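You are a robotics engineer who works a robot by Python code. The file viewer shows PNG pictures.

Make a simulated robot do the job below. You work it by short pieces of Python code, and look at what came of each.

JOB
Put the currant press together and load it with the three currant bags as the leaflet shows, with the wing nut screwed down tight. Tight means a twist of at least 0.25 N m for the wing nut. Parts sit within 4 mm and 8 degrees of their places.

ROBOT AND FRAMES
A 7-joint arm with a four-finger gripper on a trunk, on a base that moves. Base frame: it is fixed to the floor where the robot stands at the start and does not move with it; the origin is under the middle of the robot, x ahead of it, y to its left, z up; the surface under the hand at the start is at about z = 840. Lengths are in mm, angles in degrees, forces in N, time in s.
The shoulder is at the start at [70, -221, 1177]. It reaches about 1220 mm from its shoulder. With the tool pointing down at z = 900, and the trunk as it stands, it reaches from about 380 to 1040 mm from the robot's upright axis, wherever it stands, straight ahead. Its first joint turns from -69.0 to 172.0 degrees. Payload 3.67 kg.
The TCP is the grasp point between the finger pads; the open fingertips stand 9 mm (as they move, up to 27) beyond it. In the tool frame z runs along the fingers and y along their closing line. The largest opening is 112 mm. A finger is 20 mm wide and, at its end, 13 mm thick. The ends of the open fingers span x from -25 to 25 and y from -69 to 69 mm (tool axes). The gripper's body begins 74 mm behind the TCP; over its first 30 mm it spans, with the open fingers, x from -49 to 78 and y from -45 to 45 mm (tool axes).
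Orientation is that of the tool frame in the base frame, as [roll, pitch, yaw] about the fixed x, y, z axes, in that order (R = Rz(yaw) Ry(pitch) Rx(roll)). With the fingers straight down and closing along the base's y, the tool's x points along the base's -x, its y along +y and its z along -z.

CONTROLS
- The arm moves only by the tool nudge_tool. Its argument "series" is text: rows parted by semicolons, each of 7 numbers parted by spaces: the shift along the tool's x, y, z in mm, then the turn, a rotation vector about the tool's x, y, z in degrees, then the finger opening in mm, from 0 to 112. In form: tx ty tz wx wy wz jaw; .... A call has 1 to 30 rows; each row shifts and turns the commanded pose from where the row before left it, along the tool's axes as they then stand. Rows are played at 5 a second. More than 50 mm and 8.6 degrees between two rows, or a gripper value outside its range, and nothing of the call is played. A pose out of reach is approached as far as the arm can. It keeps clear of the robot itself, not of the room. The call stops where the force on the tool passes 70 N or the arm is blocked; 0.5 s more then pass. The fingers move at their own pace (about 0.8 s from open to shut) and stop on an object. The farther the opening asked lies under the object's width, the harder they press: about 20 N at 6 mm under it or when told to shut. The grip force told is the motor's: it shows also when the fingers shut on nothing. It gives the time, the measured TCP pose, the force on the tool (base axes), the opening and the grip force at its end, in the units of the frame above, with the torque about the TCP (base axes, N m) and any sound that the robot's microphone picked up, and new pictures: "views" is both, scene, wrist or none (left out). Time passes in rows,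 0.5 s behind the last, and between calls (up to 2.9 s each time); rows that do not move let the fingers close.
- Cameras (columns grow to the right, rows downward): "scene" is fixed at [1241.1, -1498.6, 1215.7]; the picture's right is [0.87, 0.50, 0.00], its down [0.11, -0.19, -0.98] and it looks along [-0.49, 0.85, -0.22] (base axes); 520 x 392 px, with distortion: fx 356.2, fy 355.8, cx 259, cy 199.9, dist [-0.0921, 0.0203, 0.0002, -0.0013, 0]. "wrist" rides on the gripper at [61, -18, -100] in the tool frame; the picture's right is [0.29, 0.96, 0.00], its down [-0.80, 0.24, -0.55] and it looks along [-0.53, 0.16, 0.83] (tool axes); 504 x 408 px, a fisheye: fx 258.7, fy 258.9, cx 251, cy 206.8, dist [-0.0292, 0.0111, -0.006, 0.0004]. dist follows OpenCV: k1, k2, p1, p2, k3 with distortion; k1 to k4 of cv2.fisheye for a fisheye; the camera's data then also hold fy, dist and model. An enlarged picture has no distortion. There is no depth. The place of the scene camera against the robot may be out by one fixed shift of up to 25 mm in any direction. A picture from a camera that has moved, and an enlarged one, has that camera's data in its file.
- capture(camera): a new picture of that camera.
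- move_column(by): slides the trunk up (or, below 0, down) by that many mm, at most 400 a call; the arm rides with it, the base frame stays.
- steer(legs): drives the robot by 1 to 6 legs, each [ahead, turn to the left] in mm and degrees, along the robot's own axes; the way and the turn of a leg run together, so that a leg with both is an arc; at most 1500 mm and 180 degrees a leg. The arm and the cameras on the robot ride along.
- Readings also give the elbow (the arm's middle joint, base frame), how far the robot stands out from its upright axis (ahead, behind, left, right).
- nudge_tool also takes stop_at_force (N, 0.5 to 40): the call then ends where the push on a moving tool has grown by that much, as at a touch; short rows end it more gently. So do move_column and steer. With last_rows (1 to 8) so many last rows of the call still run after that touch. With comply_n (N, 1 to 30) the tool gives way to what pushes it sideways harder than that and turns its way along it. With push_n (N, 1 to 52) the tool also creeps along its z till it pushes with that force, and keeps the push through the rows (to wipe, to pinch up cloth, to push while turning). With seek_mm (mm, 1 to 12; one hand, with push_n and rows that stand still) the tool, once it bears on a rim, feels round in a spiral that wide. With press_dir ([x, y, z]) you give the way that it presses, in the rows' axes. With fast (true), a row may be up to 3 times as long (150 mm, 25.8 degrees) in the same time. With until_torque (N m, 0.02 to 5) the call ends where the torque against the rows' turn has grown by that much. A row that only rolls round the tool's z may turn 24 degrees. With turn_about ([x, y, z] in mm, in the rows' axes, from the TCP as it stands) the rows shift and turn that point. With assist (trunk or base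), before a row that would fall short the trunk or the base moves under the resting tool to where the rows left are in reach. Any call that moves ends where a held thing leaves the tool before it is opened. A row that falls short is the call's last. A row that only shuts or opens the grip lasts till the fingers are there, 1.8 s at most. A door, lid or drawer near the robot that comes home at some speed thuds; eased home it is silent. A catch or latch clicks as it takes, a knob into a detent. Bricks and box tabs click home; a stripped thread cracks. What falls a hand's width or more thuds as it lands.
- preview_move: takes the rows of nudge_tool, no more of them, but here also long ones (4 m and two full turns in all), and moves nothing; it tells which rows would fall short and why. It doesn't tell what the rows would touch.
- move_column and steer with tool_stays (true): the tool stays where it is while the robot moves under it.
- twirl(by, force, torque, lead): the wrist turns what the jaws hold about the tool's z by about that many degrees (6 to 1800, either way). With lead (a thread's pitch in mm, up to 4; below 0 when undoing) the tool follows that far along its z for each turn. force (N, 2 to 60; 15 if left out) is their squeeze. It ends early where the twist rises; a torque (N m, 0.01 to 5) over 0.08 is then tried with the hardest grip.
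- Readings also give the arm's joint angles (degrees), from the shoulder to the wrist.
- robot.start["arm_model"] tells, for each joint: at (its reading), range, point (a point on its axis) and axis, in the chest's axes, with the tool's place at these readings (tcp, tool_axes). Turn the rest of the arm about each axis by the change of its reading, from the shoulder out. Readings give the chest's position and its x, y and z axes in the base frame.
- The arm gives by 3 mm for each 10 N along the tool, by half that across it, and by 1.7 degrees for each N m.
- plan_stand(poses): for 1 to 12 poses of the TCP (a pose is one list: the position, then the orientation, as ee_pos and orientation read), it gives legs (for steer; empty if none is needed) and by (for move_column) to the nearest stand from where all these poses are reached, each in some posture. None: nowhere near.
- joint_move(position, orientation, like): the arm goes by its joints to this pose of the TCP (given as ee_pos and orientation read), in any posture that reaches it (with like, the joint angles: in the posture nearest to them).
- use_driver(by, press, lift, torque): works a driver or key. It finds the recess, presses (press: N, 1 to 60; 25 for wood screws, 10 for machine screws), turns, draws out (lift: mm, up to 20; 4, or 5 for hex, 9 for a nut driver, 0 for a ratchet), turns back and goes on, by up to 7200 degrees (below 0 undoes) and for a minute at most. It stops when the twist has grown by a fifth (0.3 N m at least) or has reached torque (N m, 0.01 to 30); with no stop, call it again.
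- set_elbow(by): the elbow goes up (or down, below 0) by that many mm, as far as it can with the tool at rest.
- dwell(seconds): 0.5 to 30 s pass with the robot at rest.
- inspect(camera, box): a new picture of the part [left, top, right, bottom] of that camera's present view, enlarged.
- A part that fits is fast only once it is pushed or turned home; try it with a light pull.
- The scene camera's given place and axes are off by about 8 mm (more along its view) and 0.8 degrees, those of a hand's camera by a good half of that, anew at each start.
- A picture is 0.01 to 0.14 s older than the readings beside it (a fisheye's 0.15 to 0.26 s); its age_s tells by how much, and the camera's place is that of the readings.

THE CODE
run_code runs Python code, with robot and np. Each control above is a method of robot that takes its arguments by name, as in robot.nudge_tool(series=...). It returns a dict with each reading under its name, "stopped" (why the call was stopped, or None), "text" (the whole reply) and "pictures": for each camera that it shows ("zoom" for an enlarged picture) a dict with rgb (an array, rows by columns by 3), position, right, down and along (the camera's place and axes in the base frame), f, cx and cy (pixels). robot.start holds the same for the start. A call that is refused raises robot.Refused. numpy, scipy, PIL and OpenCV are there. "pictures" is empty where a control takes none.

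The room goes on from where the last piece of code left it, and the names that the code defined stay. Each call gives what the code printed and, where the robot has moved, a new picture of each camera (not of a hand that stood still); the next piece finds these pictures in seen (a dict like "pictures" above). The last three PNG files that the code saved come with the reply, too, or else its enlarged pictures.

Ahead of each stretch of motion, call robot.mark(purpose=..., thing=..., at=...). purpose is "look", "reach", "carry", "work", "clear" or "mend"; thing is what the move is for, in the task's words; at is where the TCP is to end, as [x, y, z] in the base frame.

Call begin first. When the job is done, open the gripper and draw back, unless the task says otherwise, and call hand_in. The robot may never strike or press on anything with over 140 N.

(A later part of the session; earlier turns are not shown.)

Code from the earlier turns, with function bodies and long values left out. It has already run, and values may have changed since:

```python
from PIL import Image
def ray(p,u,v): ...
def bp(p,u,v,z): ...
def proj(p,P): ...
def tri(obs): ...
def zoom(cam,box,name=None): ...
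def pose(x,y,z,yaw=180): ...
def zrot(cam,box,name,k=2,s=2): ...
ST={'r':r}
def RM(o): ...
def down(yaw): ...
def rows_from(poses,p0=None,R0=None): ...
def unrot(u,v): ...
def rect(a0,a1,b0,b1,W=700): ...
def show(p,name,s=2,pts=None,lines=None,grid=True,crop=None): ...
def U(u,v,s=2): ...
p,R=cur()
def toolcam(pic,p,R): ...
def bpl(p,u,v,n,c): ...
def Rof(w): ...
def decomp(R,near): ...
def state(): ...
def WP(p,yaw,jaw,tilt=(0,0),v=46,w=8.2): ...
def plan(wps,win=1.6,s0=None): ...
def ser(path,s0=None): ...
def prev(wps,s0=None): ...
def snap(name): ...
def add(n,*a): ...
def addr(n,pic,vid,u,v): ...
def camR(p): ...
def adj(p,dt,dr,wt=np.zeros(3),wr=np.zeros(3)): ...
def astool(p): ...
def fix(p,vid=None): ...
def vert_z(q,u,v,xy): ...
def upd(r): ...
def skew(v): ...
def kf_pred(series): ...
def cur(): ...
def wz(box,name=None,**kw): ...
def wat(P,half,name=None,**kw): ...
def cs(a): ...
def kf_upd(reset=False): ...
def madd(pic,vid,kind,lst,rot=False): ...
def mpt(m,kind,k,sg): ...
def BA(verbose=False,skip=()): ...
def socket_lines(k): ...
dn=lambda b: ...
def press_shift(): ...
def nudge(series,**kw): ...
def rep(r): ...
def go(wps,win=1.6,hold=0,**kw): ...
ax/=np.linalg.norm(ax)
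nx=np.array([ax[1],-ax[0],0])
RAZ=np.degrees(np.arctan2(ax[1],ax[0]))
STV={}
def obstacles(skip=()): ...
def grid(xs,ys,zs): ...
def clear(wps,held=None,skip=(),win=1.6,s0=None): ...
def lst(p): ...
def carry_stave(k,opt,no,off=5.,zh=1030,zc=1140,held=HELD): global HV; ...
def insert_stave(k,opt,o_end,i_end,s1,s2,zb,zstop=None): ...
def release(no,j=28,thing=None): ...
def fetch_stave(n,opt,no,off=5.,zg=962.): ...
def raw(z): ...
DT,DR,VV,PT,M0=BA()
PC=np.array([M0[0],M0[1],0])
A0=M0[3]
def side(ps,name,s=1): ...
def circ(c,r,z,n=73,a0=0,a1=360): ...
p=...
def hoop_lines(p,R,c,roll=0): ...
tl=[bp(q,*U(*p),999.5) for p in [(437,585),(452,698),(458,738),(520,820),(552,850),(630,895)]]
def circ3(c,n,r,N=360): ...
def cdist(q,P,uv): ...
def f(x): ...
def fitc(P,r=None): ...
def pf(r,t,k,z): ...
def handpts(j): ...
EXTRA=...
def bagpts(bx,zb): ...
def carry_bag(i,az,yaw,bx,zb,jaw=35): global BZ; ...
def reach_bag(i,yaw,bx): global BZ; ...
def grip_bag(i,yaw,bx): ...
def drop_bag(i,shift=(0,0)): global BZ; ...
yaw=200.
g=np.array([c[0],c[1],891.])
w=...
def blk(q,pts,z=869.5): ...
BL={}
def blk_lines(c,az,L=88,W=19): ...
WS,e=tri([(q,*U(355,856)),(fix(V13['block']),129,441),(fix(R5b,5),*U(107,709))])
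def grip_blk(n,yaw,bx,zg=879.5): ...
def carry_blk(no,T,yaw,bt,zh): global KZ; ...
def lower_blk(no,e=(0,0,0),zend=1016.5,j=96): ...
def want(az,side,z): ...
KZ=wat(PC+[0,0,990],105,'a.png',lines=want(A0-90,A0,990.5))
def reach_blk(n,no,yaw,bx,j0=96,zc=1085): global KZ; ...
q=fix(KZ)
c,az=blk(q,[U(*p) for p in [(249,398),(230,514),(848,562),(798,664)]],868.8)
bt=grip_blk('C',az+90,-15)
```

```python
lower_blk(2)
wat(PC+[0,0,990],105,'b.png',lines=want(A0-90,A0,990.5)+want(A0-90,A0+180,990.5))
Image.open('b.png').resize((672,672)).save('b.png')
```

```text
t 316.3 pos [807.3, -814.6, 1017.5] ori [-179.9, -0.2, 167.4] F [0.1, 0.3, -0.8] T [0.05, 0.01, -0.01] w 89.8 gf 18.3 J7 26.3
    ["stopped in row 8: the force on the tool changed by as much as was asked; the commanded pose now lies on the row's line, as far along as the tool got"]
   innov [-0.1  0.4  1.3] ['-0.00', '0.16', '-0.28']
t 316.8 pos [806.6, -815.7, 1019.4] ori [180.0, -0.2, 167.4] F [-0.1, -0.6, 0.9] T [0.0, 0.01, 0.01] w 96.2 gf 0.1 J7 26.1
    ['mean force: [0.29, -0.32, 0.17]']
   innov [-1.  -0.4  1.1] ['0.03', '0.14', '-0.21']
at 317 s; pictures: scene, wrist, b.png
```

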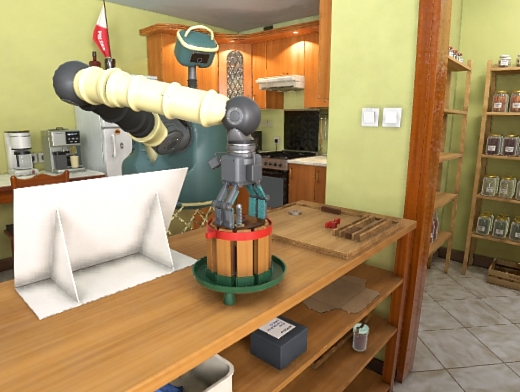

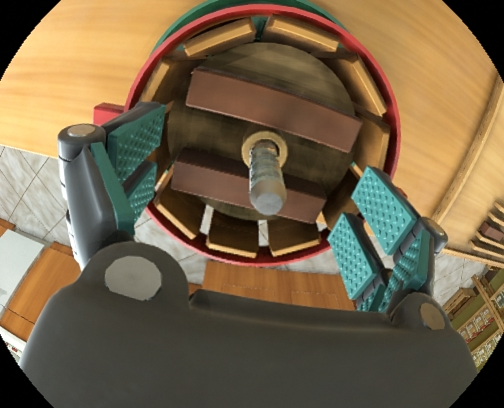

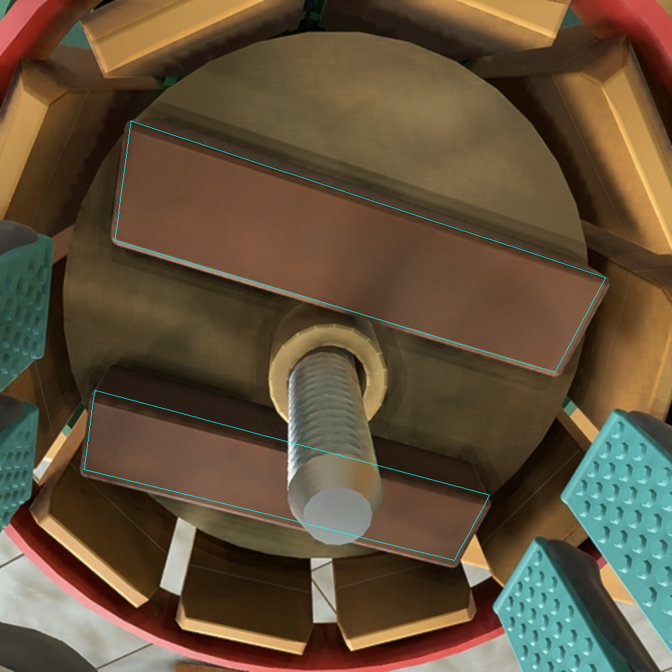

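```python
EXTRA+=[('low1',PC+24.4*cs(A0)+[0,0,981.5],A0-90,(45,10,10)),('low2',PC+24.4*cs(A0+180)+[0,0,981.5],A0-90,(45,10,10))]
reach_blk('B',3,254.5,-15)
```

```text
rows 21 clear {'k2': np.float64(5.8), 'k3': np.float64(5.8), 'k4': np.float64(8.9), 'k6': np.float64(9.1), 'k7': np.float64(5.8), 'k8': np.float64(5.8), 'spindle': np.float64(23.5), 'lugA': np.float64(18.9), 'lugB': np.float64(18.1), 'low1': np.float64(14.6), 'low2': np.float64(14.5)}
t 322.0 pos [767.8, -75.5, 915.7] ori [179.9, 0.3, -105.5] F [1.2, -0.3, 0.0] T [0.0, -0.03, 0.0] w 100.2 gf 0.0 J7 4.5
   innov [-1.8  1.4  0.5] ['0.28', '0.03', '-0.07']
at 322 s; pictures: scene, wrist, a.png
```

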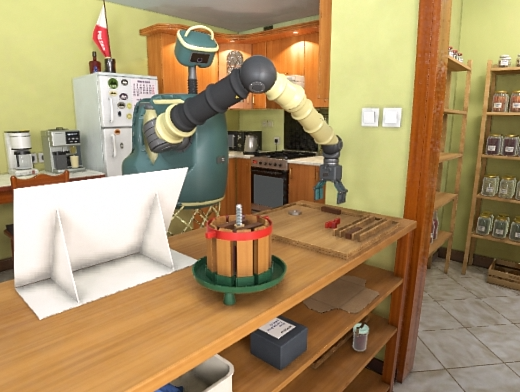

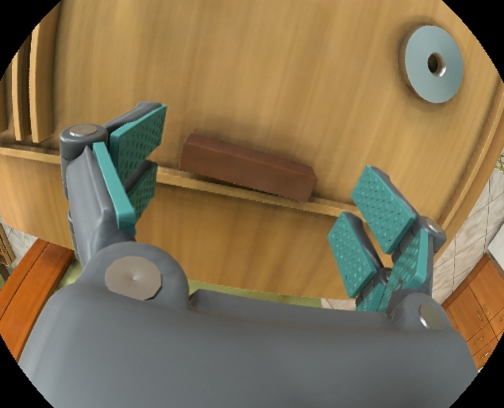

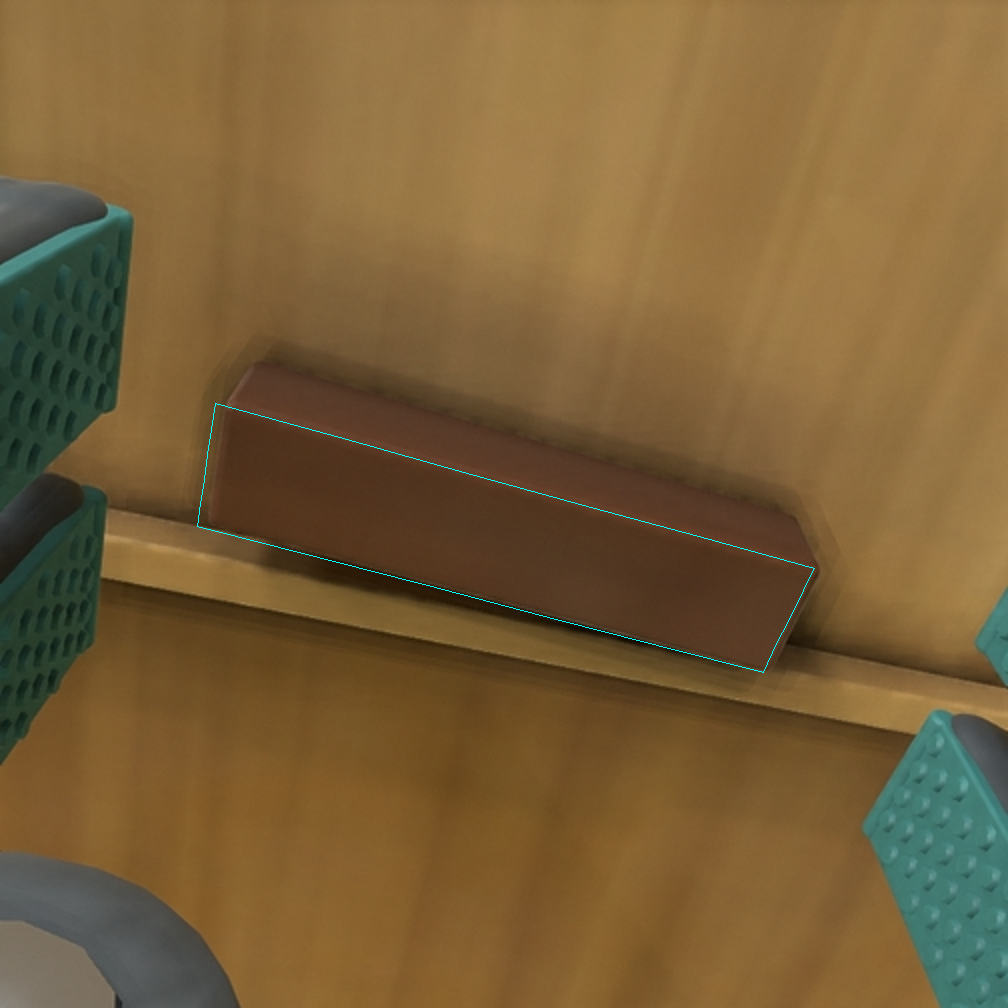

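```python
q=fix(KZ);c,az=blk(q,[U(*p) for p in [(225,405),(208,524),(818,570),(768,672)]],868.8);BL['B']=(c,az)
bt=grip_blk('B',az+90,-16,880)
carry_blk(3,PC+24.4*cs(A0-90),A0+90,bt,1045)
```

```text
c [773.  -62.4 868.8] len 87.4 w 18.3 18.7 az 164.3
t 323.1 pos [769.8, -80.2, 877.3] ori [-179.8, -0.1, -105.6] F [0.0, 0.2, -0.3] T [-0.03, -0.01, 0.0] w 97.4 gf 0.0 J7 5.6
   innov [ 0.9 -2.6 -2. ] ['-0.14', '-0.14', '0.18']
[-0.8  2.2  1.7]
t 323.9 pos [769.6, -77.2, 880.0] ori [-179.9, 0.0, -105.6] F [-0.1, -0.8, 1.7] T [0.0, 0.0, -0.02] w 89.9 gf 18.9 J7 5.6
    ['mean force: [-0.52, -0.27, 0.59]']
   innov [ 1.  -0.8 -0.5] ['-0.12', '-0.06', '0.16']
block top centre in tool [-15.7   0.6  11.3]
   rows 24 clear {'k0': np.float64(23.6), 'k5': np.float64(23.6), 'k6': np.float64(16.3), 'k9': np.float64(16.3), 'spindle': np.float64(6.7), 'low1': np.float64(23.2), 'low2': np.float64(23.2)}
t 329.6 pos [800.3, -804.0, 1045.2] ori [180.0, 0.2, -102.3] F [0.5, 0.1, -1.4] T [-0.04, 0.0, 0.02] w 89.9 gf 18.9 J7 -61.3
   innov [ 1.3  0.2 -0.2] ['0.16', '-0.01', '0.01']
at 330 s; pictures: scene, wrist, a.png
```

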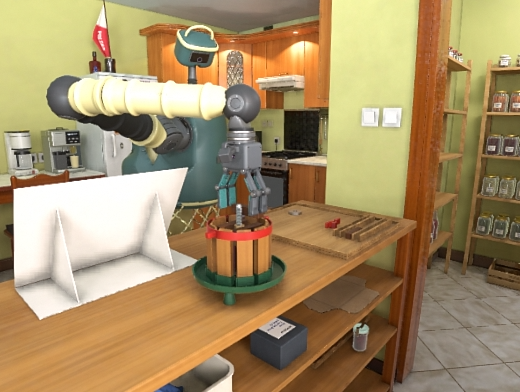

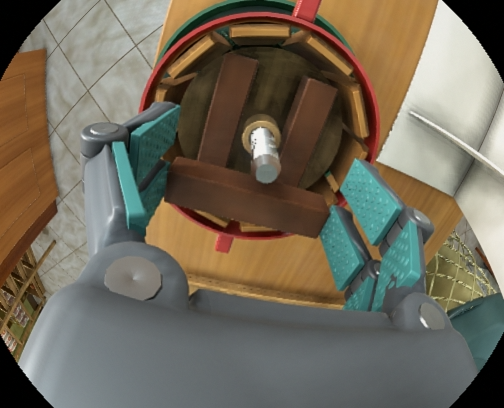

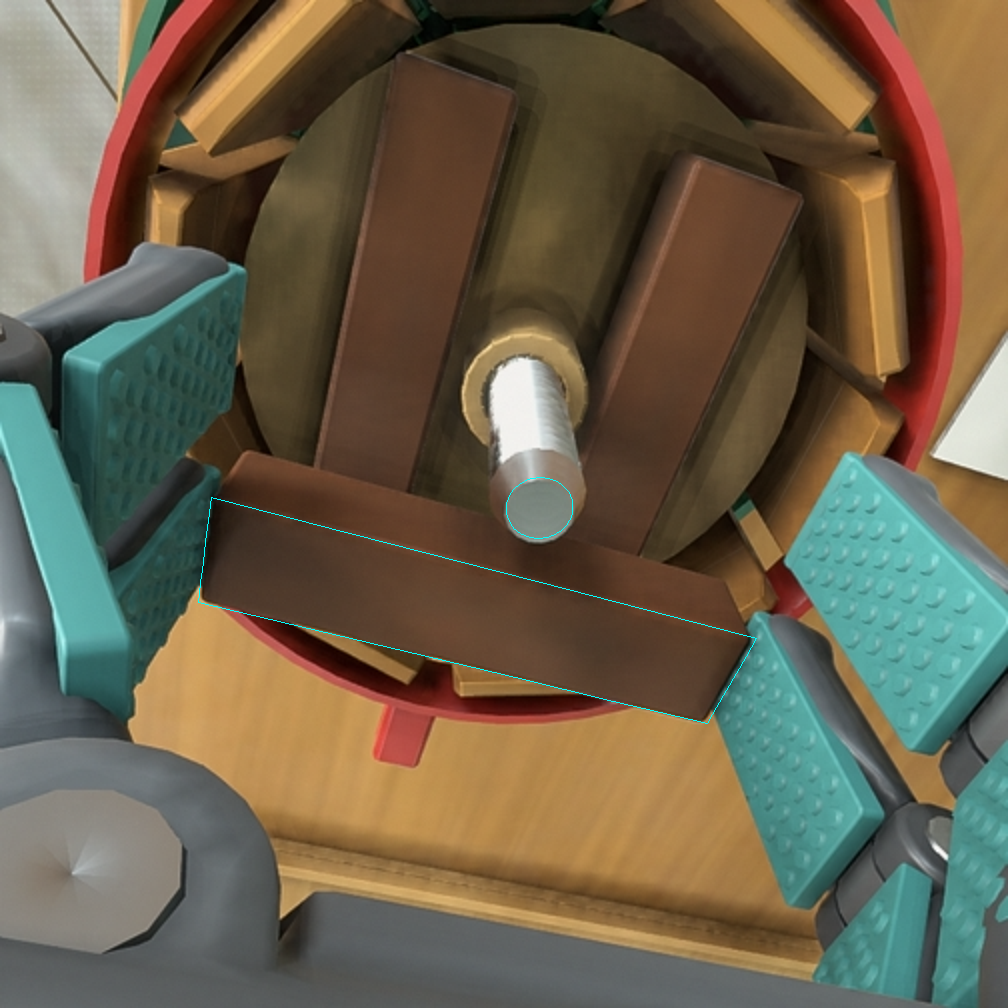

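```python
s=state();e=(PC+24.4*cs(A0-90)-(0.7*ST['pm']+0.3*s[:3]+bt[0]*cs(s[3])))*[1,1,0];print(e)
lower_blk(3,e,1017)
Z=wat(PC+[0,0,1000],105,'b.png',lines=want(A0,A0-90,1010.5));Image.open('b.png').resize((672,672)).save('b.png')
c=bp(fix(Z),252,252,1010)
assert ST['pm'][2]<1025
EXTRA+=[('up1',PC+24.4*cs(A0-90)+[0,0,1001],A0,(45,10,10))]
N4=STV['N4']*[1,1,0]
EXTRA+=[('rail2',N4+12*nx+109*ax+[0,0,861],RAZ,(137,3.7,11)),('rail3',N4+57.4*nx+109*ax+[0,0,861],RAZ,(137,3.8,11))]
TH=28.;tl=TH*ax[:2];yaw=RAZ+90;g=N4+30.8*nx+20*ax+[0,0,887.1];hv=g+[0,0,32]+4*nx;s=state()
BL['D']=(N4+39.2*nx+20*ax+[0,0,869],RAZ)
w=[WP([s[0],s[1],1085],s[3],96,v=30),WP([s[0]+40,s[1]+140,1070],s[3]-25,100,tilt=tl*0.3),WP([hv[0]-5,hv[1]-25,960],yaw+6,100,tilt=tl*0.9),WP(hv,yaw,100,tilt=tl,v=32)]
assert clear(w)>0.5;clear(w+[WP(g,yaw,100,tilt=tl),WP(g,yaw,90,tilt=tl)]);prev(w+[WP(g,yaw,100,tilt=tl)])
robot.mark(purpose='reach',thing='block 4',at=lst(g))
r=go(w)
KZ=wat(BL['D'][0],105,'a.png',lines=blk_lines(*BL['D'])+[[N4+n*nx-28*ax+[0,0,872],N4+n*nx+100*ax+[0,0,872]] for n in (15.5,53.6)])
```

```text
[-1.3 -0.2 -0. ]
t 331.6 pos [799.2, -804.9, 1025.8] ori [179.9, 0.3, -102.2] F [0.6, 0.3, -0.3] T [0.0, 0.0, -0.01] w 89.9 gf 19.2 J7 -61.0
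    ["stopped in row 8: the force on the tool changed by as much as was asked; the commanded pose now lies on the row's line, as far along as the tool got"]
   innov [-0.8 -0.2  7. ] ['0.22', '0.02', '0.03']
t 332.1 pos [798.9, -803.3, 1026.1] ori [179.9, 0.3, -102.2] F [0.3, -0.3, 1.1] T [0.0, 0.01, -0.03] w 96.3 gf 0.0 J7 -61.0
    ['mean force: [0.11, 0.21, -0.01]']
   innov [0.2 0.8 0.3] ['0.18', '0.05', '0.09']
Traceback (most recent call last):
  File "code90", line 5, in <module>
    assert ST['pm'][2]<1025
           ^^^^^^^^^^^^^^^^
AssertionError
at 332 s; pictures: scene, wrist, b.png
```

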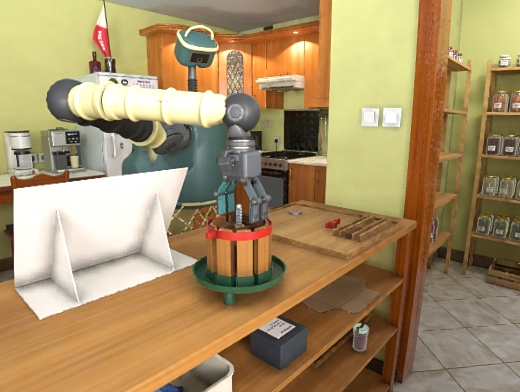

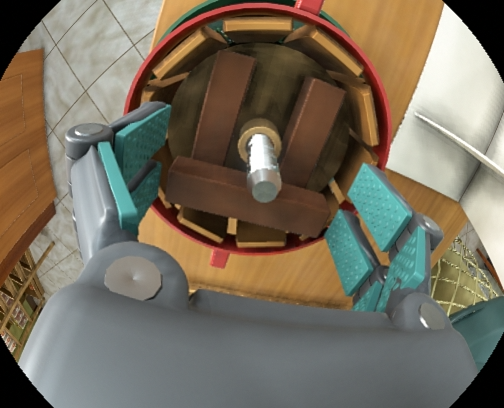

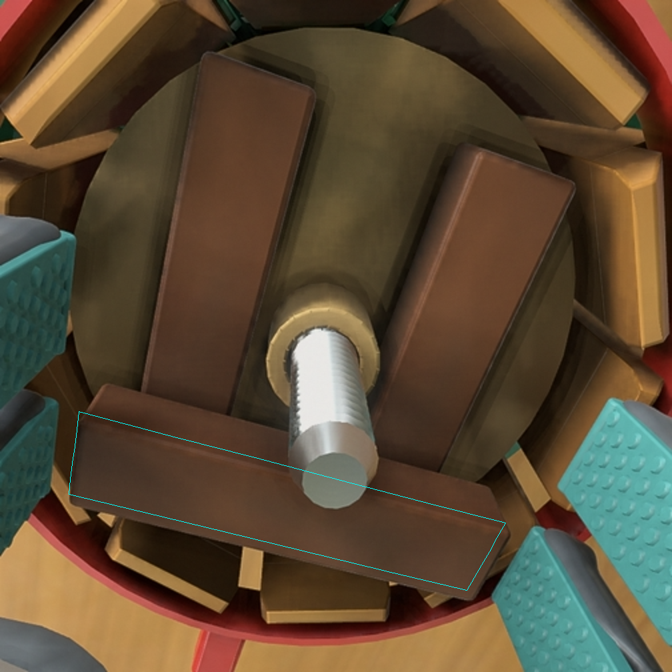

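```python
q=fix(Z);pts=[U(p[0]*1.5,p[1]*1.5) for p in [(80,416),(68,503),(510,532),(470,600)]]
for z in (1010.5,1012.5,1014.5):
    c,az=blk(q,pts,z);print('   offset',(c-PC)@cs(A0-90),(c-PC)@cs(A0))
Sx=zoom('scene',[208,198,272,246]);show(Sx,'a.png')
qs=fix(Sx,'s')
```

```text
c [ 802.2 -787.4 1010.5] len 89.7 w 20.3 19.6 az 167.3
   offset 26.151401314987165 1.0243273678284408
  c [ 802.2 -788.8 1012.5] len 88.1 w 19.9 19.3 az 167.3
   offset 24.870777305188046 0.6674245973517277
  c [ 802.3 -790.1 1014.5] len 86.6 w 19.6 18.9 az 167.3
   offset 23.590153295388816 0.31052182687499125
at 332 s; pictures: a.png
```

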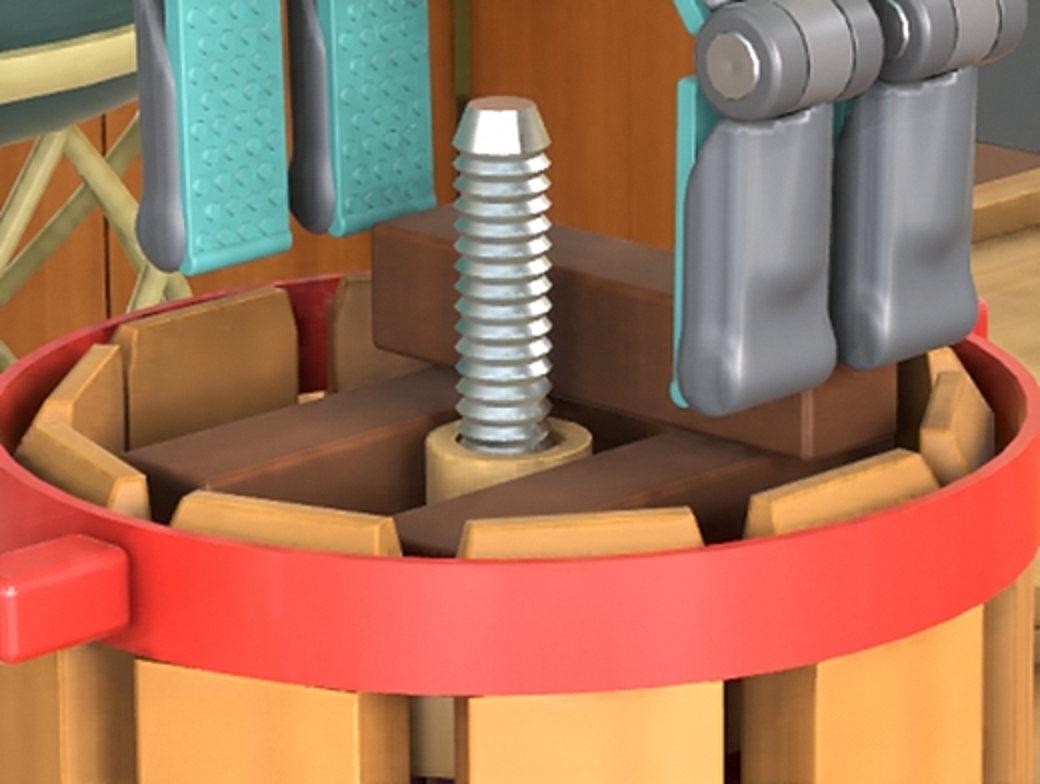

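```python
EXTRA=[b for b in EXTRA if not b[0].startswith('low')]+[('low1',PC+24.4*cs(A0)+[0,0,982.5],A0-90,(45,10,10)),('low2',PC+24.4*cs(A0+180)+[0,0,982.5],A0-90,(45,10,10)),('up1',PC+24.4*cs(A0-90)+[0,0,1002.5],A0,(45,10,10))]
N4=STV['N4']*[1,1,0]
EXTRA+=[('rail2',N4+12*nx+109*ax+[0,0,861],RAZ,(137,3.7,11)),('rail3',N4+57.4*nx+109*ax+[0,0,861],RAZ,(137,3.8,11))]
TH=28.;tl=TH*ax[:2];yaw=RAZ+90;g=N4+30.8*nx+20*ax+[0,0,887.1];hv=g+[0,0,32]+4*nx;s=state()
BL['D']=(N4+39.2*nx+20*ax+[0,0,869],RAZ)
w=[WP([s[0],s[1],1085],s[3],96,v=30),WP([s[0]+40,s[1]+140,1070],s[3]-25,100,tilt=tl*0.3),WP([hv[0]-5,hv[1]-25,960],yaw+6,100,tilt=tl*0.9),WP(hv,yaw,100,tilt=tl,v=32)]
assert clear(w)>0.5;clear(w+[WP(g,yaw,100,tilt=tl),WP(g,yaw,90,tilt=tl)]);prev(w+[WP(g,yaw,100,tilt=tl)])
robot.mark(purpose='reach',thing='block 4',at=lst(g))
r=go(w)
KZ=wat(BL['D'][0],105,'a.png',lines=blk_lines(*BL['D'])+[[N4+n*nx-28*ax+[0,0,872],N4+n*nx+100*ax+[0,0,872]] for n in (15.5,53.6)])
```

```text
rows 16 clear {'k0': np.float64(13.5), 'k1': np.float64(15.3), 'k4': np.float64(15.3), 'k5': np.float64(13.6), 'k6': np.float64(13.5), 'k9': np.float64(13.5), 'low2': np.float64(24.7), 'up1': np.float64(2.6), 'rail3': np.float64(24.4)}
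   rows 17 clear {'k0': np.float64(13.5), 'k1': np.float64(15.3), 'k4': np.float64(15.2), 'k5': np.float64(13.6), 'k6': np.float64(13.5), 'k9': np.float64(13.5), 'low2': np.float64(24.6), 'up1': np.float64(2.6), 'rail2': np.float64(4.7), 'rail3': np.float64(3.0)}
every row is in reach
t 336.5 pos [940.3, -324.9, 917.2] ori [-180.0, -28.0, 168.4] F [-0.3, -0.5, -0.5] T [-0.01, -0.02, -0.02] w 99.8 gf 0.1 J7 39.5
   innov [ 0.5 -1.1 -1.5] ['0.00', '-0.07', '0.12']
at 336 s; pictures: scene, wrist, a.png
```

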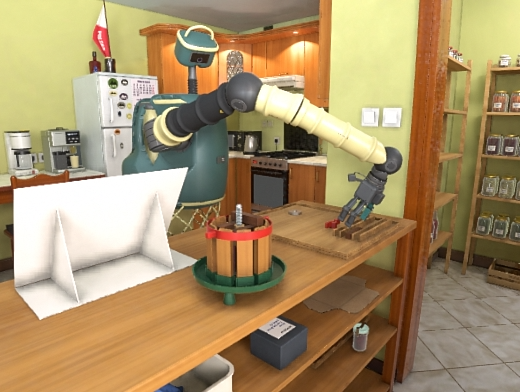

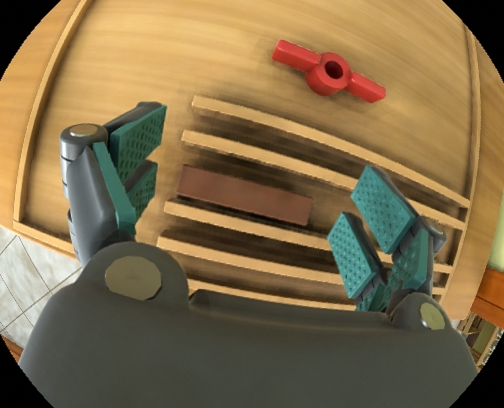

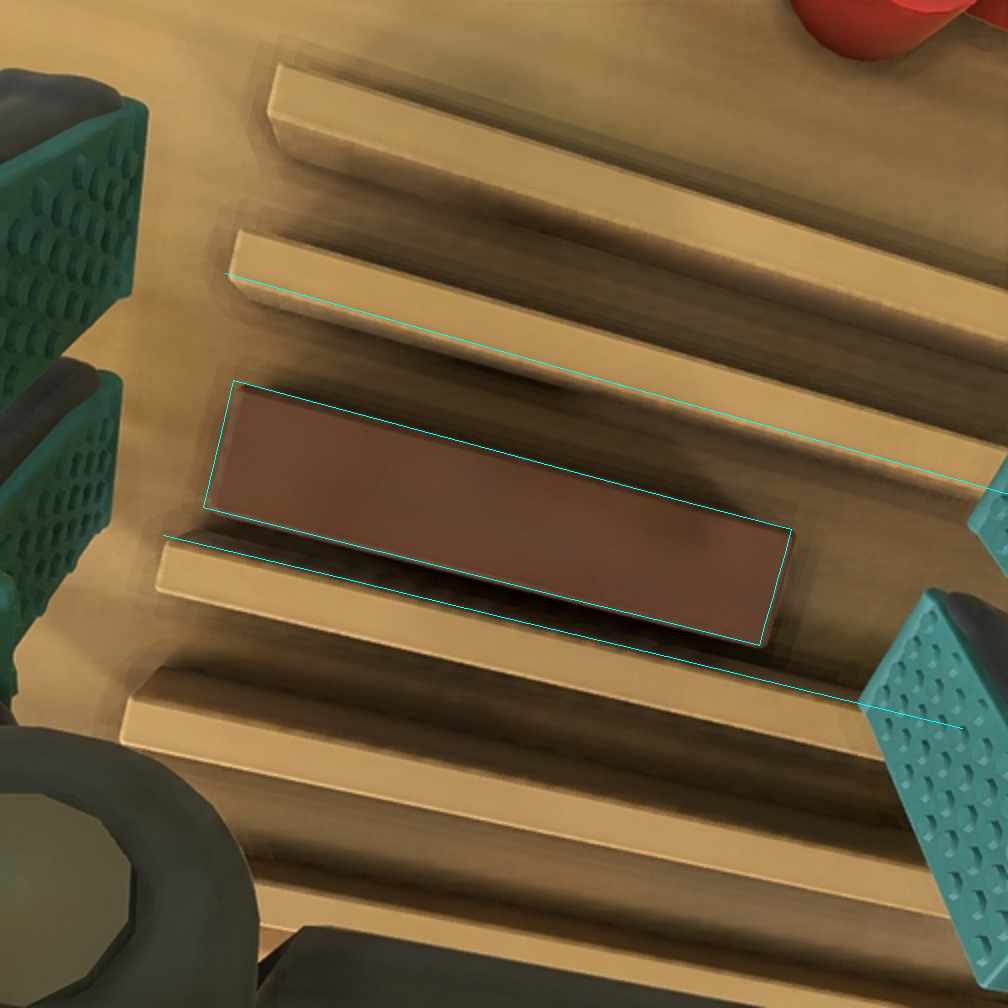

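```python
VN=raw(wz([265,25,395,115]))
q=fix(KZ);c,az=blk(q,[U(*p) for p in [(237,386),(208,511),(795,532),(764,648)]],869.3);BL['D']=(c,az)
d=(c-(N4+39.2*nx+20*ax))*[1,1,0];g=g+d
r=go([WP(g+[0,0,16]+1*nx,yaw,100,tilt=tl,v=14),WP(g,yaw,98,tilt=tl,v=8)],win=1.0)
e=g-ST['pm'];e=0.7*e+0.3*(g-state()[:3]);print(e);assert np.linalg.norm(e)<4 and np.linalg.norm(r['wrist_force'])<3
s=state();r=go([WP(s[:3]+e,s[3],92,tilt=tl,v=4),WP(s[:3]+e,s[3],80,tilt=tl)],win=0.5,hold=2)
print('block rel TCP',c-ST['pm'])
KZ=wat(c,115,'a.png');Image.open('a.png').resize((672,672)).save('a.png')
```

```text
c [ 943.9 -324.3  869.3] len 87.9 w 18.7 19.0 az 78.4
t 337.9 pos [937.4, -320.5, 889.2] ori [-180.0, -28.0, 168.4] F [0.2, -0.4, 0.7] T [-0.01, 0.04, 0.01] w 98.7 gf 0.1 J7 39.2
   innov [1.3 1.5 1.7] ['0.07', '-0.05', '0.11']
[-1.1 -1.3 -1.5]
t 338.7 pos [935.0, -322.2, 888.5] ori [-180.0, -28.0, 168.4] F [-0.6, 0.4, 0.5] T [-0.04, -0.03, 0.03] w 90.0 gf 18.9 J7 39.2
    ['mean force: [-0.06, 0.16, 2.08]']
   innov [-0.1  0.8  1.5] ['0.05', '-0.01', '0.15']
block rel TCP [  8.8  -1.9 -18.7]
at 339 s; pictures: scene, wrist, a.png
```

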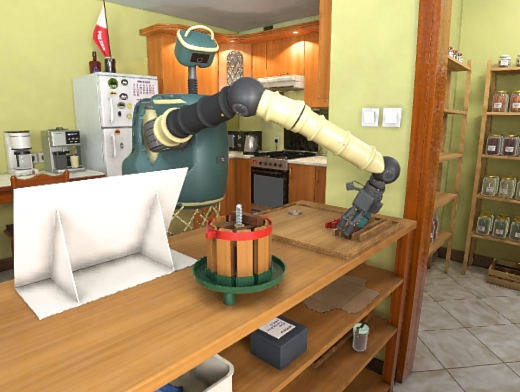

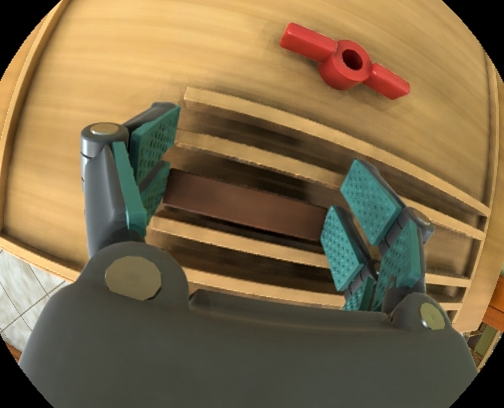

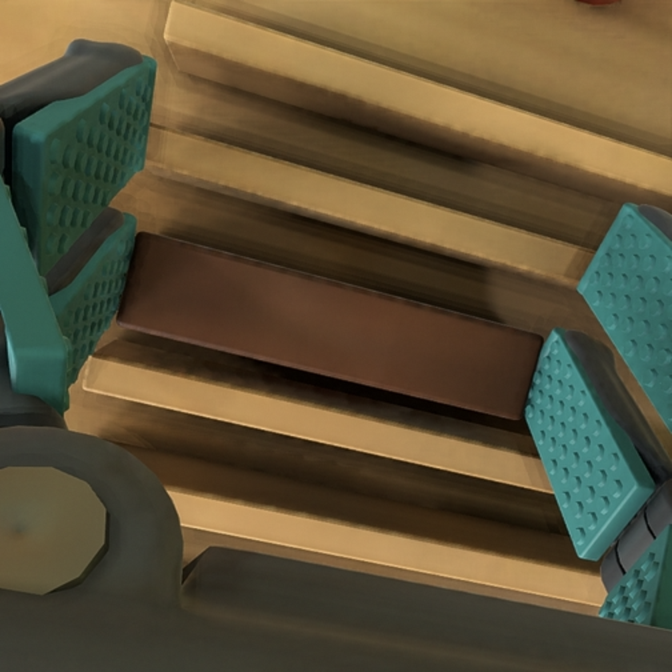

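```python
s=state();y1=A0+90;rel=c-ST['pm'];off=rel@nx;bt=ST['Rm'].T@rel
held=(np.array([rel+a*nx+b*ax+[0,0,z] for a in (-10,0,10) for b in np.linspace(-45,45,19) for z in (0,-20)]))@ST['Rm']
h=PC+(24.4+off)*cs(y1);h[2]=1054
def T_(y): return TH*cs(y-90)[:2]
ys=[s[3]+(y1-s[3])*f for f in (0.2,0.55,0.9)]
w=[WP(s[:3]+[0,0,32],s[3],80,tilt=s[4:6],v=12),WP([s[0]-25,s[1]-70,1020],ys[0],80,tilt=T_(ys[0])),WP([860,-570,1085],ys[1],80,tilt=T_(ys[1])),WP([h[0]+15,h[1]+100,1102],ys[2],80,tilt=T_(ys[2])),WP([h[0],h[1],1098],y1,80,tilt=T_(y1),v=32),WP(h,y1,80,tilt=T_(y1),v=16)]
assert clear(w,held=held,win=2)>2.5
robot.mark(purpose='carry',thing='block 4',at=lst([h[0],h[1],1031]))
r=go(w,win=2);assert r['grip_width']>84
p,R=cur();cb=p+R@bt
KZ=wat(PC+[0,0,1020],125,'a.png',lines=blk_lines(cb,A0)+[circ(PC,4.6,1040.6)]+want(A0,A0-90,1012.5))
Sx=zoom('scene',[203,190,277,246]);show(Sx,'b.png',s=1);print(cb-PC,(cb-PC)@cs(y1),(cb-PC)@cs(A0))
```

```text
rows 22 clear {'k0': np.float64(23.4), 'k1': np.float64(16.4), 'k4': np.float64(16.4), 'k5': np.float64(23.2), 'spindle': np.float64(5.8), 'low1': np.float64(22.8), 'low2': np.float64(22.8), 'rail2': np.float64(1.8), 'rail3': np.float64(2.9)}
Traceback (most recent call last):
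  File "code94", line 7, in <module>
    assert clear(w,held=held,win=2)>2.5
           ^^^^^^^^^^^^^^^^^^^^^^^^^^^^
AssertionError
at 339 s; pictures: none, as the robot has not moved
```

```python
robot.mark(purpose='carry',thing='block 4',at=lst([h[0],h[1],1031]))
r=go(w,win=2);assert r['grip_width']>84
p,R=cur();cb=p+R@bt
KZ=wat(PC+[0,0,1020],125,'a.png',lines=blk_lines(cb,A0)+[circ(PC,4.6,1040.6)]+want(A0,A0-90,1012.5))
Sx=zoom('scene',[203,190,277,246]);show(Sx,'b.png',s=1);print(cb-PC,(cb-PC)@cs(y1),(cb-PC)@cs(A0))
```

```text
t 344.1 pos [789.2, -843.9, 1054.4] ori [180.0, -27.8, -102.5] F [-0.2, -0.8, -0.5] T [0.02, -0.02, -0.03] w 90.0 gf 19.0 J7 -54.6
   innov [-1.6  0.6  0.6] ['0.16', '-0.03', '-0.10']
[  -6.4  -23.4 1035.8] 24.249530191454262 1.2778773962609076
at 344 s; pictures: scene, wrist, a.png, b.png
```

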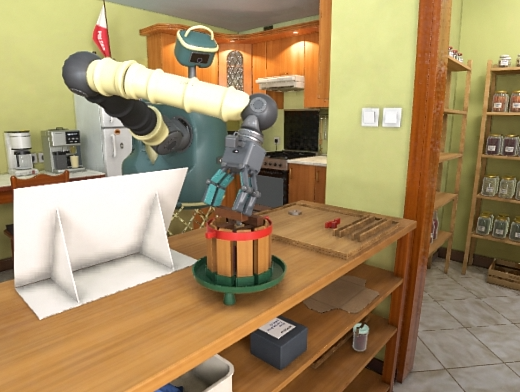

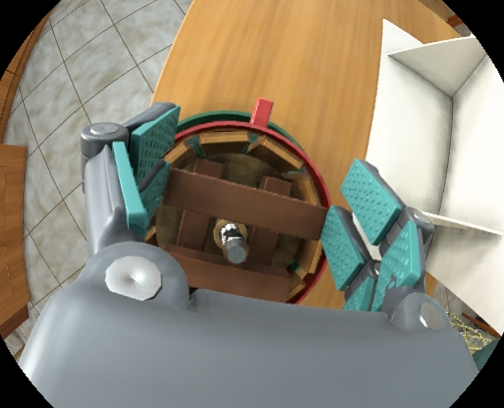

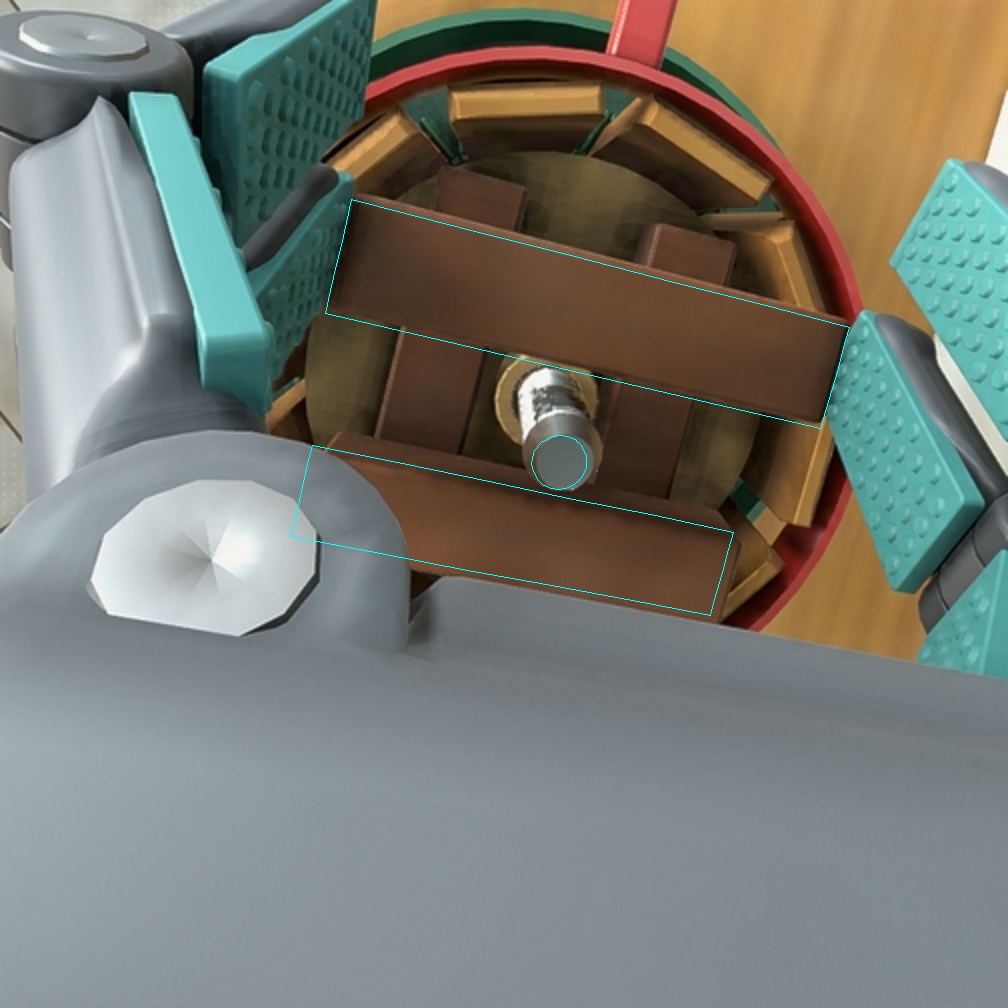

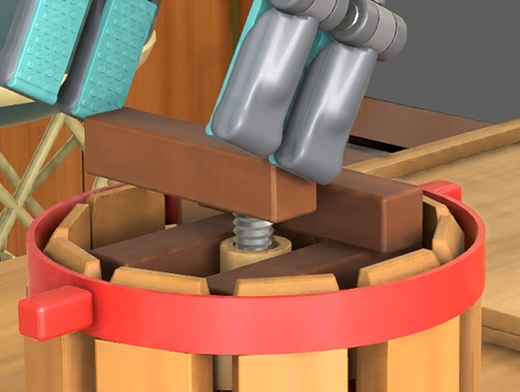

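```python
s=state();t=s[:3]-1.2*cs(A0)
r=go([WP([t[0],t[1],s[2]-8],s[3],80,tilt=s[4:6],v=5),WP([t[0],t[1],1027],s[3],80,tilt=s[4:6],v=3)],win=0.6,stop_at_force=3)
print('block top',(ST['pm']+ST['Rm']@bt));assert ST['pm'][2]<1036
release(0,j=97,thing='block 4')
Z=wat(PC+[0,0,1012],115,'b.png',lines=want(A0,A0-90,1012.5)+want(A0,A0+90,1012.5));Image.open('b.png').resize((672,672)).save('b.png')
show(VN,'a.png')
```

```text
t 346.3 pos [788.5, -844.4, 1031.2] ori [179.9, -27.8, -102.5] F [-0.6, 0.9, 0.7] T [-0.01, 0.01, -0.01] w 90.0 gf 18.8 J7 -53.5
    ["stopped in row 9: the force on the tool changed by as much as was asked; the commanded pose now lies on the row's line, as far along as the tool got"]
   innov [-1.6  1.2  5.1] ['0.20', '0.00', '-0.11']
block top [ 790.8 -835.6 1013.5]
t 346.9 pos [788.3, -844.9, 1030.9] ori [-179.9, -27.9, -102.5] F [-0.1, -0.1, 0.4] T [0.01, -0.02, -0.02] w 97.1 gf 0.0 J7 -53.4
    ['mean force: [0.15, 0.19, 0.26]']
   innov [-1.3 -0.  -0.3] ['0.04', '-0.05', '-0.09']
at 347 s; pictures: scene, wrist, b.png, a.png
```

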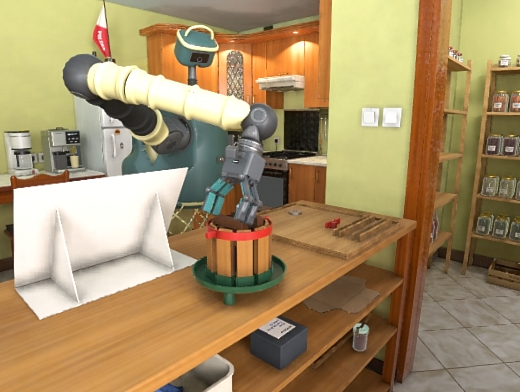

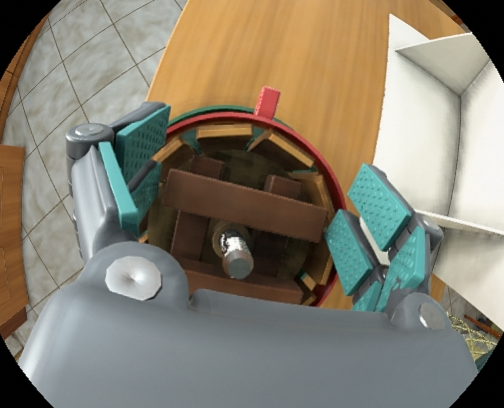

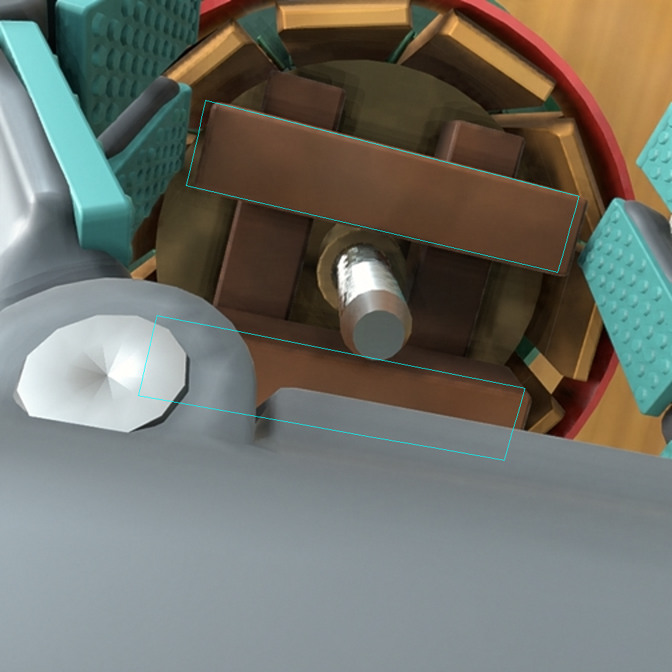

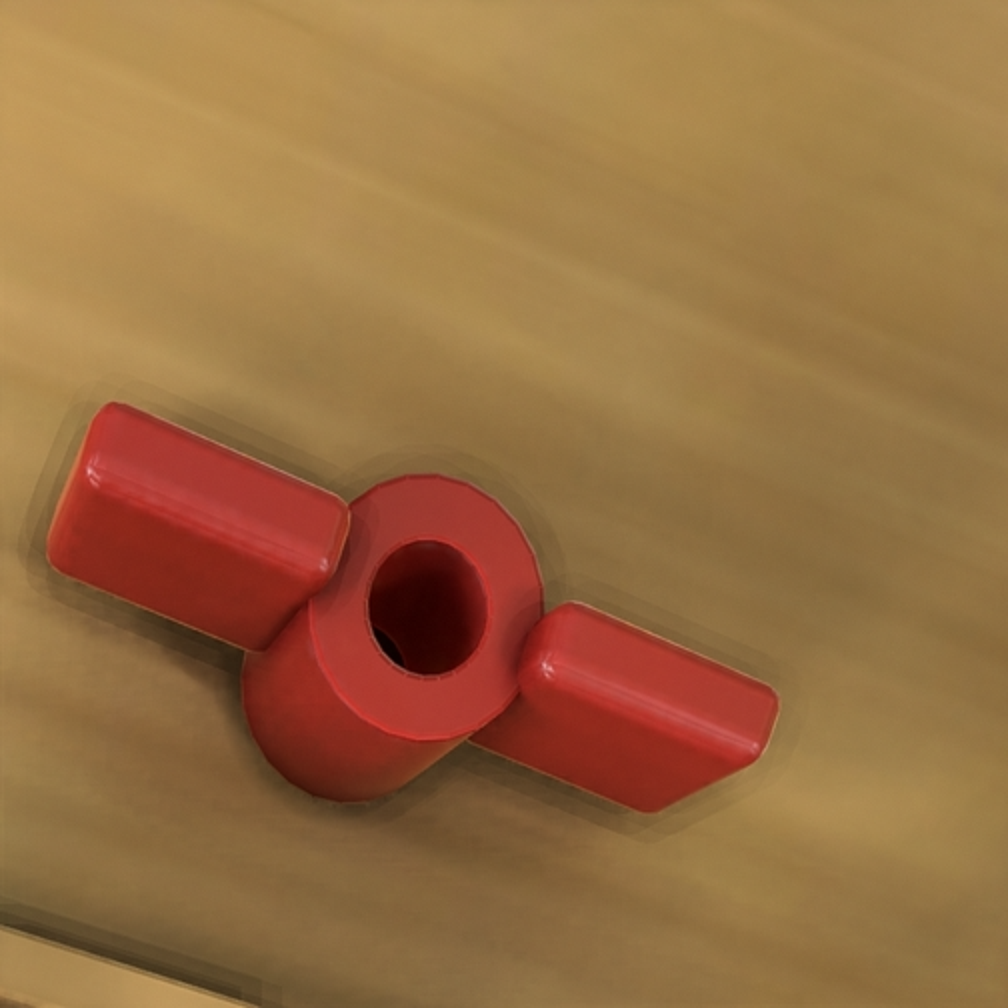

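```python
EXTRA+=[('up2',PC+24.4*cs(A0+90)+[0,0,1002.5],A0,(45,10,10))]
s=state();yaw=s[3];g=np.array([WS[0],WS[1],876.8])
w=[WP([s[0],s[1],1090],yaw,97,tilt=s[4:6],v=28),WP([s[0]-30,s[1]+170,1080],yaw,90,tilt=s[4:6]*0.6),WP([g[0]+5,g[1]-40,960],yaw,74),WP([g[0],g[1],905],yaw,72,v=36),WP(g,yaw,70,v=16)]
assert clear(w)>0.5
robot.mark(purpose='reach',thing='washer',at=lst(g))
r=go(w);e=g-ST['pm'];e=0.7*e+0.3*(g-state()[:3]);print(e);assert np.linalg.norm(e)<5 and abs(r['wrist_force'][2])<4
s=state();r=go([WP(s[:3]+e,s[3],59,v=4),WP(s[:3]+e,s[3],46)],win=0.5,hold=2);assert 52<r['grip_width']<60
zb=ST['pm'][2]-850;print('zb',zb);s=state();h=PC+[0,0,1040.6+9+zb]
robot.mark(purpose='carry',thing='washer',at=lst([PC[0],PC[1],1012.5+zb]))
w=[WP(s[:3]+[0,0,25],s[3],46,v=16),WP([s[0]+25,s[1]-120,1020],s[3],46),WP([PC[0]-25,PC[1]+120,h[2]+18],s[3],46),WP([PC[0],PC[1],h[2]+10],s[3],46,v=32),WP(h,s[3],46,v=10)]
assert clear(w,held=np.vstack([circ([0,0],29,zb,25),circ([0,0],10,zb,13)]),win=2.2)>6
r=go(w,win=2.2);assert r['grip_width']>50
WZ=wat(ST['pm']-[0,0,25],110,'a.png',lines=want(A0,A0-90,1012.5)+want(A0,A0+90,1012.5))
Sx=zoom('scene',[208,180,272,228]);show(Sx,'b.png',s=1)
```

```text
rows 22 clear {'k0': np.float64(9.5), 'k1': np.float64(11.6), 'k4': np.float64(11.2), 'k5': np.float64(10.0), 'low1': np.float64(23.3), 'low2': np.float64(21.0), 'up2': np.float64(1.7)}
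t 352.7 pos [647.8, -150.0, 876.1] ori [-179.9, -0.1, -102.4] F [-0.3, 0.4, 1.0] T [-0.01, -0.04, 0.03] w 70.2 gf 0.1 J7 16.9
   innov [ 2.2  0.2 -0.3] ['-0.16', '-0.09', '-0.03']
[-2.1 -0.2  0.3]
t 353.4 pos [645.3, -151.7, 875.9] ori [-180.0, -0.1, -102.4] F [0.0, -0.5, -0.2] T [0.04, 0.06, 0.04] w 54.9 gf 17.9 J7 17.1
    ['mean force: [-0.48, -0.17, 1.18]']
   innov [ 0.5 -1.7 -1.1] ['-0.16', '0.04', '0.03']
zb 25.730243893686065
   rows 22 clear {'spindle': np.float64(9.1)}
t 358.9 pos [798.3, -813.6, 1075.2] ori [-179.9, -0.1, -102.4] F [0.0, -0.1, -2.7] T [0.02, 0.0, -0.01] w 54.9 gf 17.3 J7 -62.2
   innov [ 0.8 -0.8 -0.3] ['-0.13', '-0.05', '0.01']
at 359 s; pictures: scene, wrist, a.png, b.png
```

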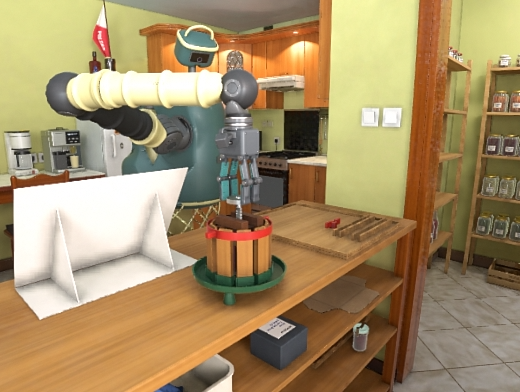

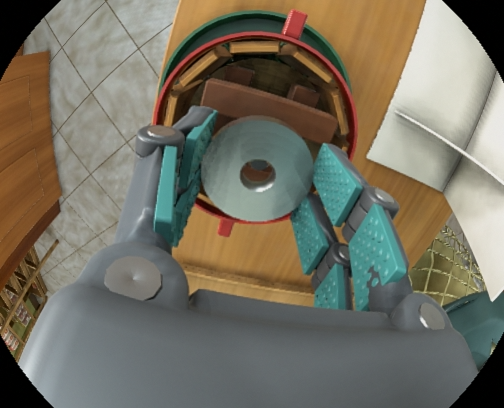

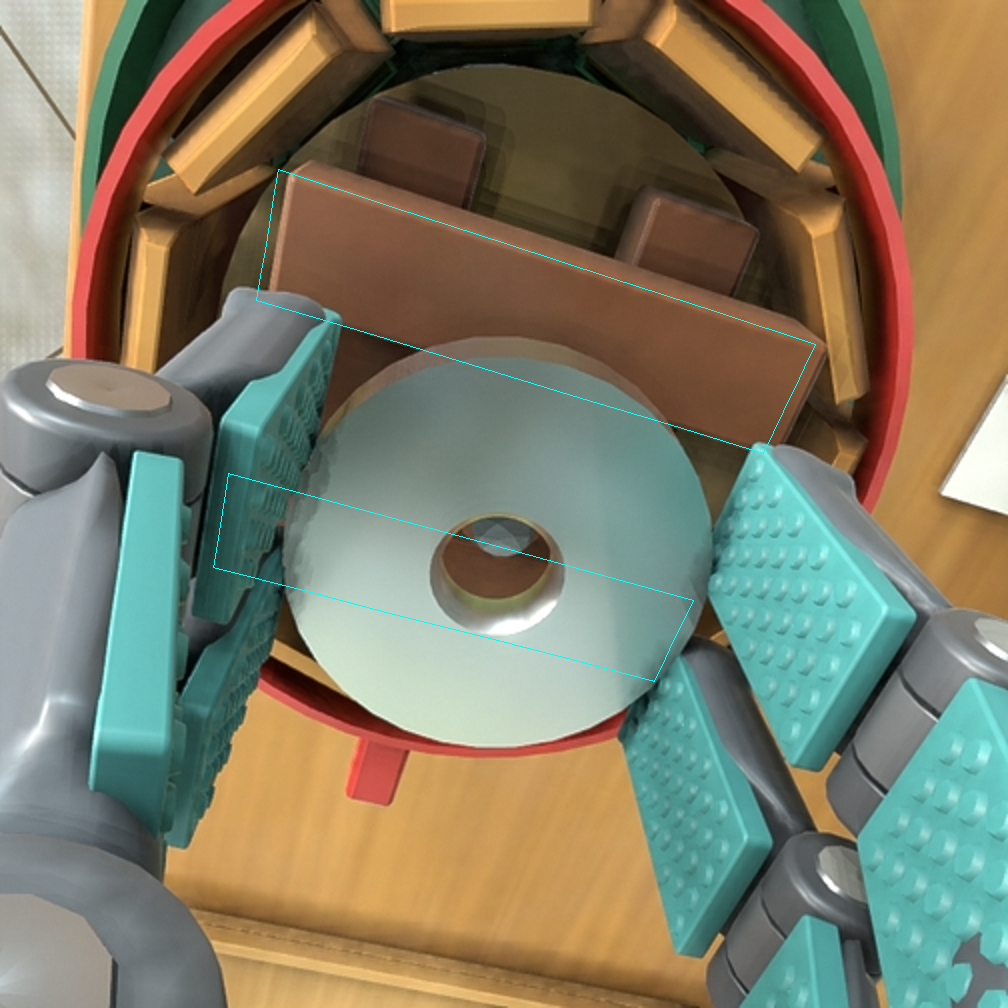

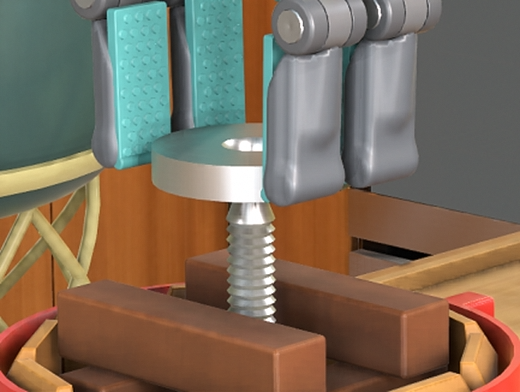

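```python
q=fix(WZ);qt=adj(astool(WZ),DT,DR)
ct,e=fitc([bp(qt,*U(*p),17.5) for p in [(283,555),(712,548),(497,747),(500,357),(340,690),(650,695)]]);print(ct,e,bp(qt,*U(497,574),17.5))
sp=bp(q,*U(501,527),1040.6);cw=WZ['tp']+WZ['tR']@[ct[0],ct[1],22];e=(sp-cw)*[1,1,0];print(sp,cw,e)
e=0.5*e+0.5*(PC-cw)*[1,1,0];s=state();t=s[:3]+e
r=go([WP([t[0],t[1],s[2]-5],s[3],46,v=4),WP([t[0],t[1],1034.5],s[3],46,v=3.5)],win=0.6,stop_at_force=4)
print('washer bottom',ST['pm'][2]-zb)
Sx=zoom('scene',[208,190,272,238]);show(Sx,'b.png',s=1)
```

```text
[ 0.   0.3 28.8] 0.5126522607889576 [ 0.5  0.  17.5]
[ 797.1 -813.7 1040.6] [ 798.  -813.8 1053.1] [-0.8  0.1 -0. ]
t 361.8 pos [797.7, -813.4, 1041.1] ori [-180.0, -0.1, -102.4] F [-0.7, 0.4, -0.7] T [0.02, 0.0, 0.01] w 54.9 gf 17.2 J7 -61.8
    ["stopped in row 12: the force on the tool changed by as much as was asked; the commanded pose now lies on the row's line, as far along as the tool got"]
   innov [0.  0.3 6.4] ['-0.07', '0.03', '-0.05']
washer bottom 1015.2035758660788
at 362 s; pictures: scene, wrist, b.png
```

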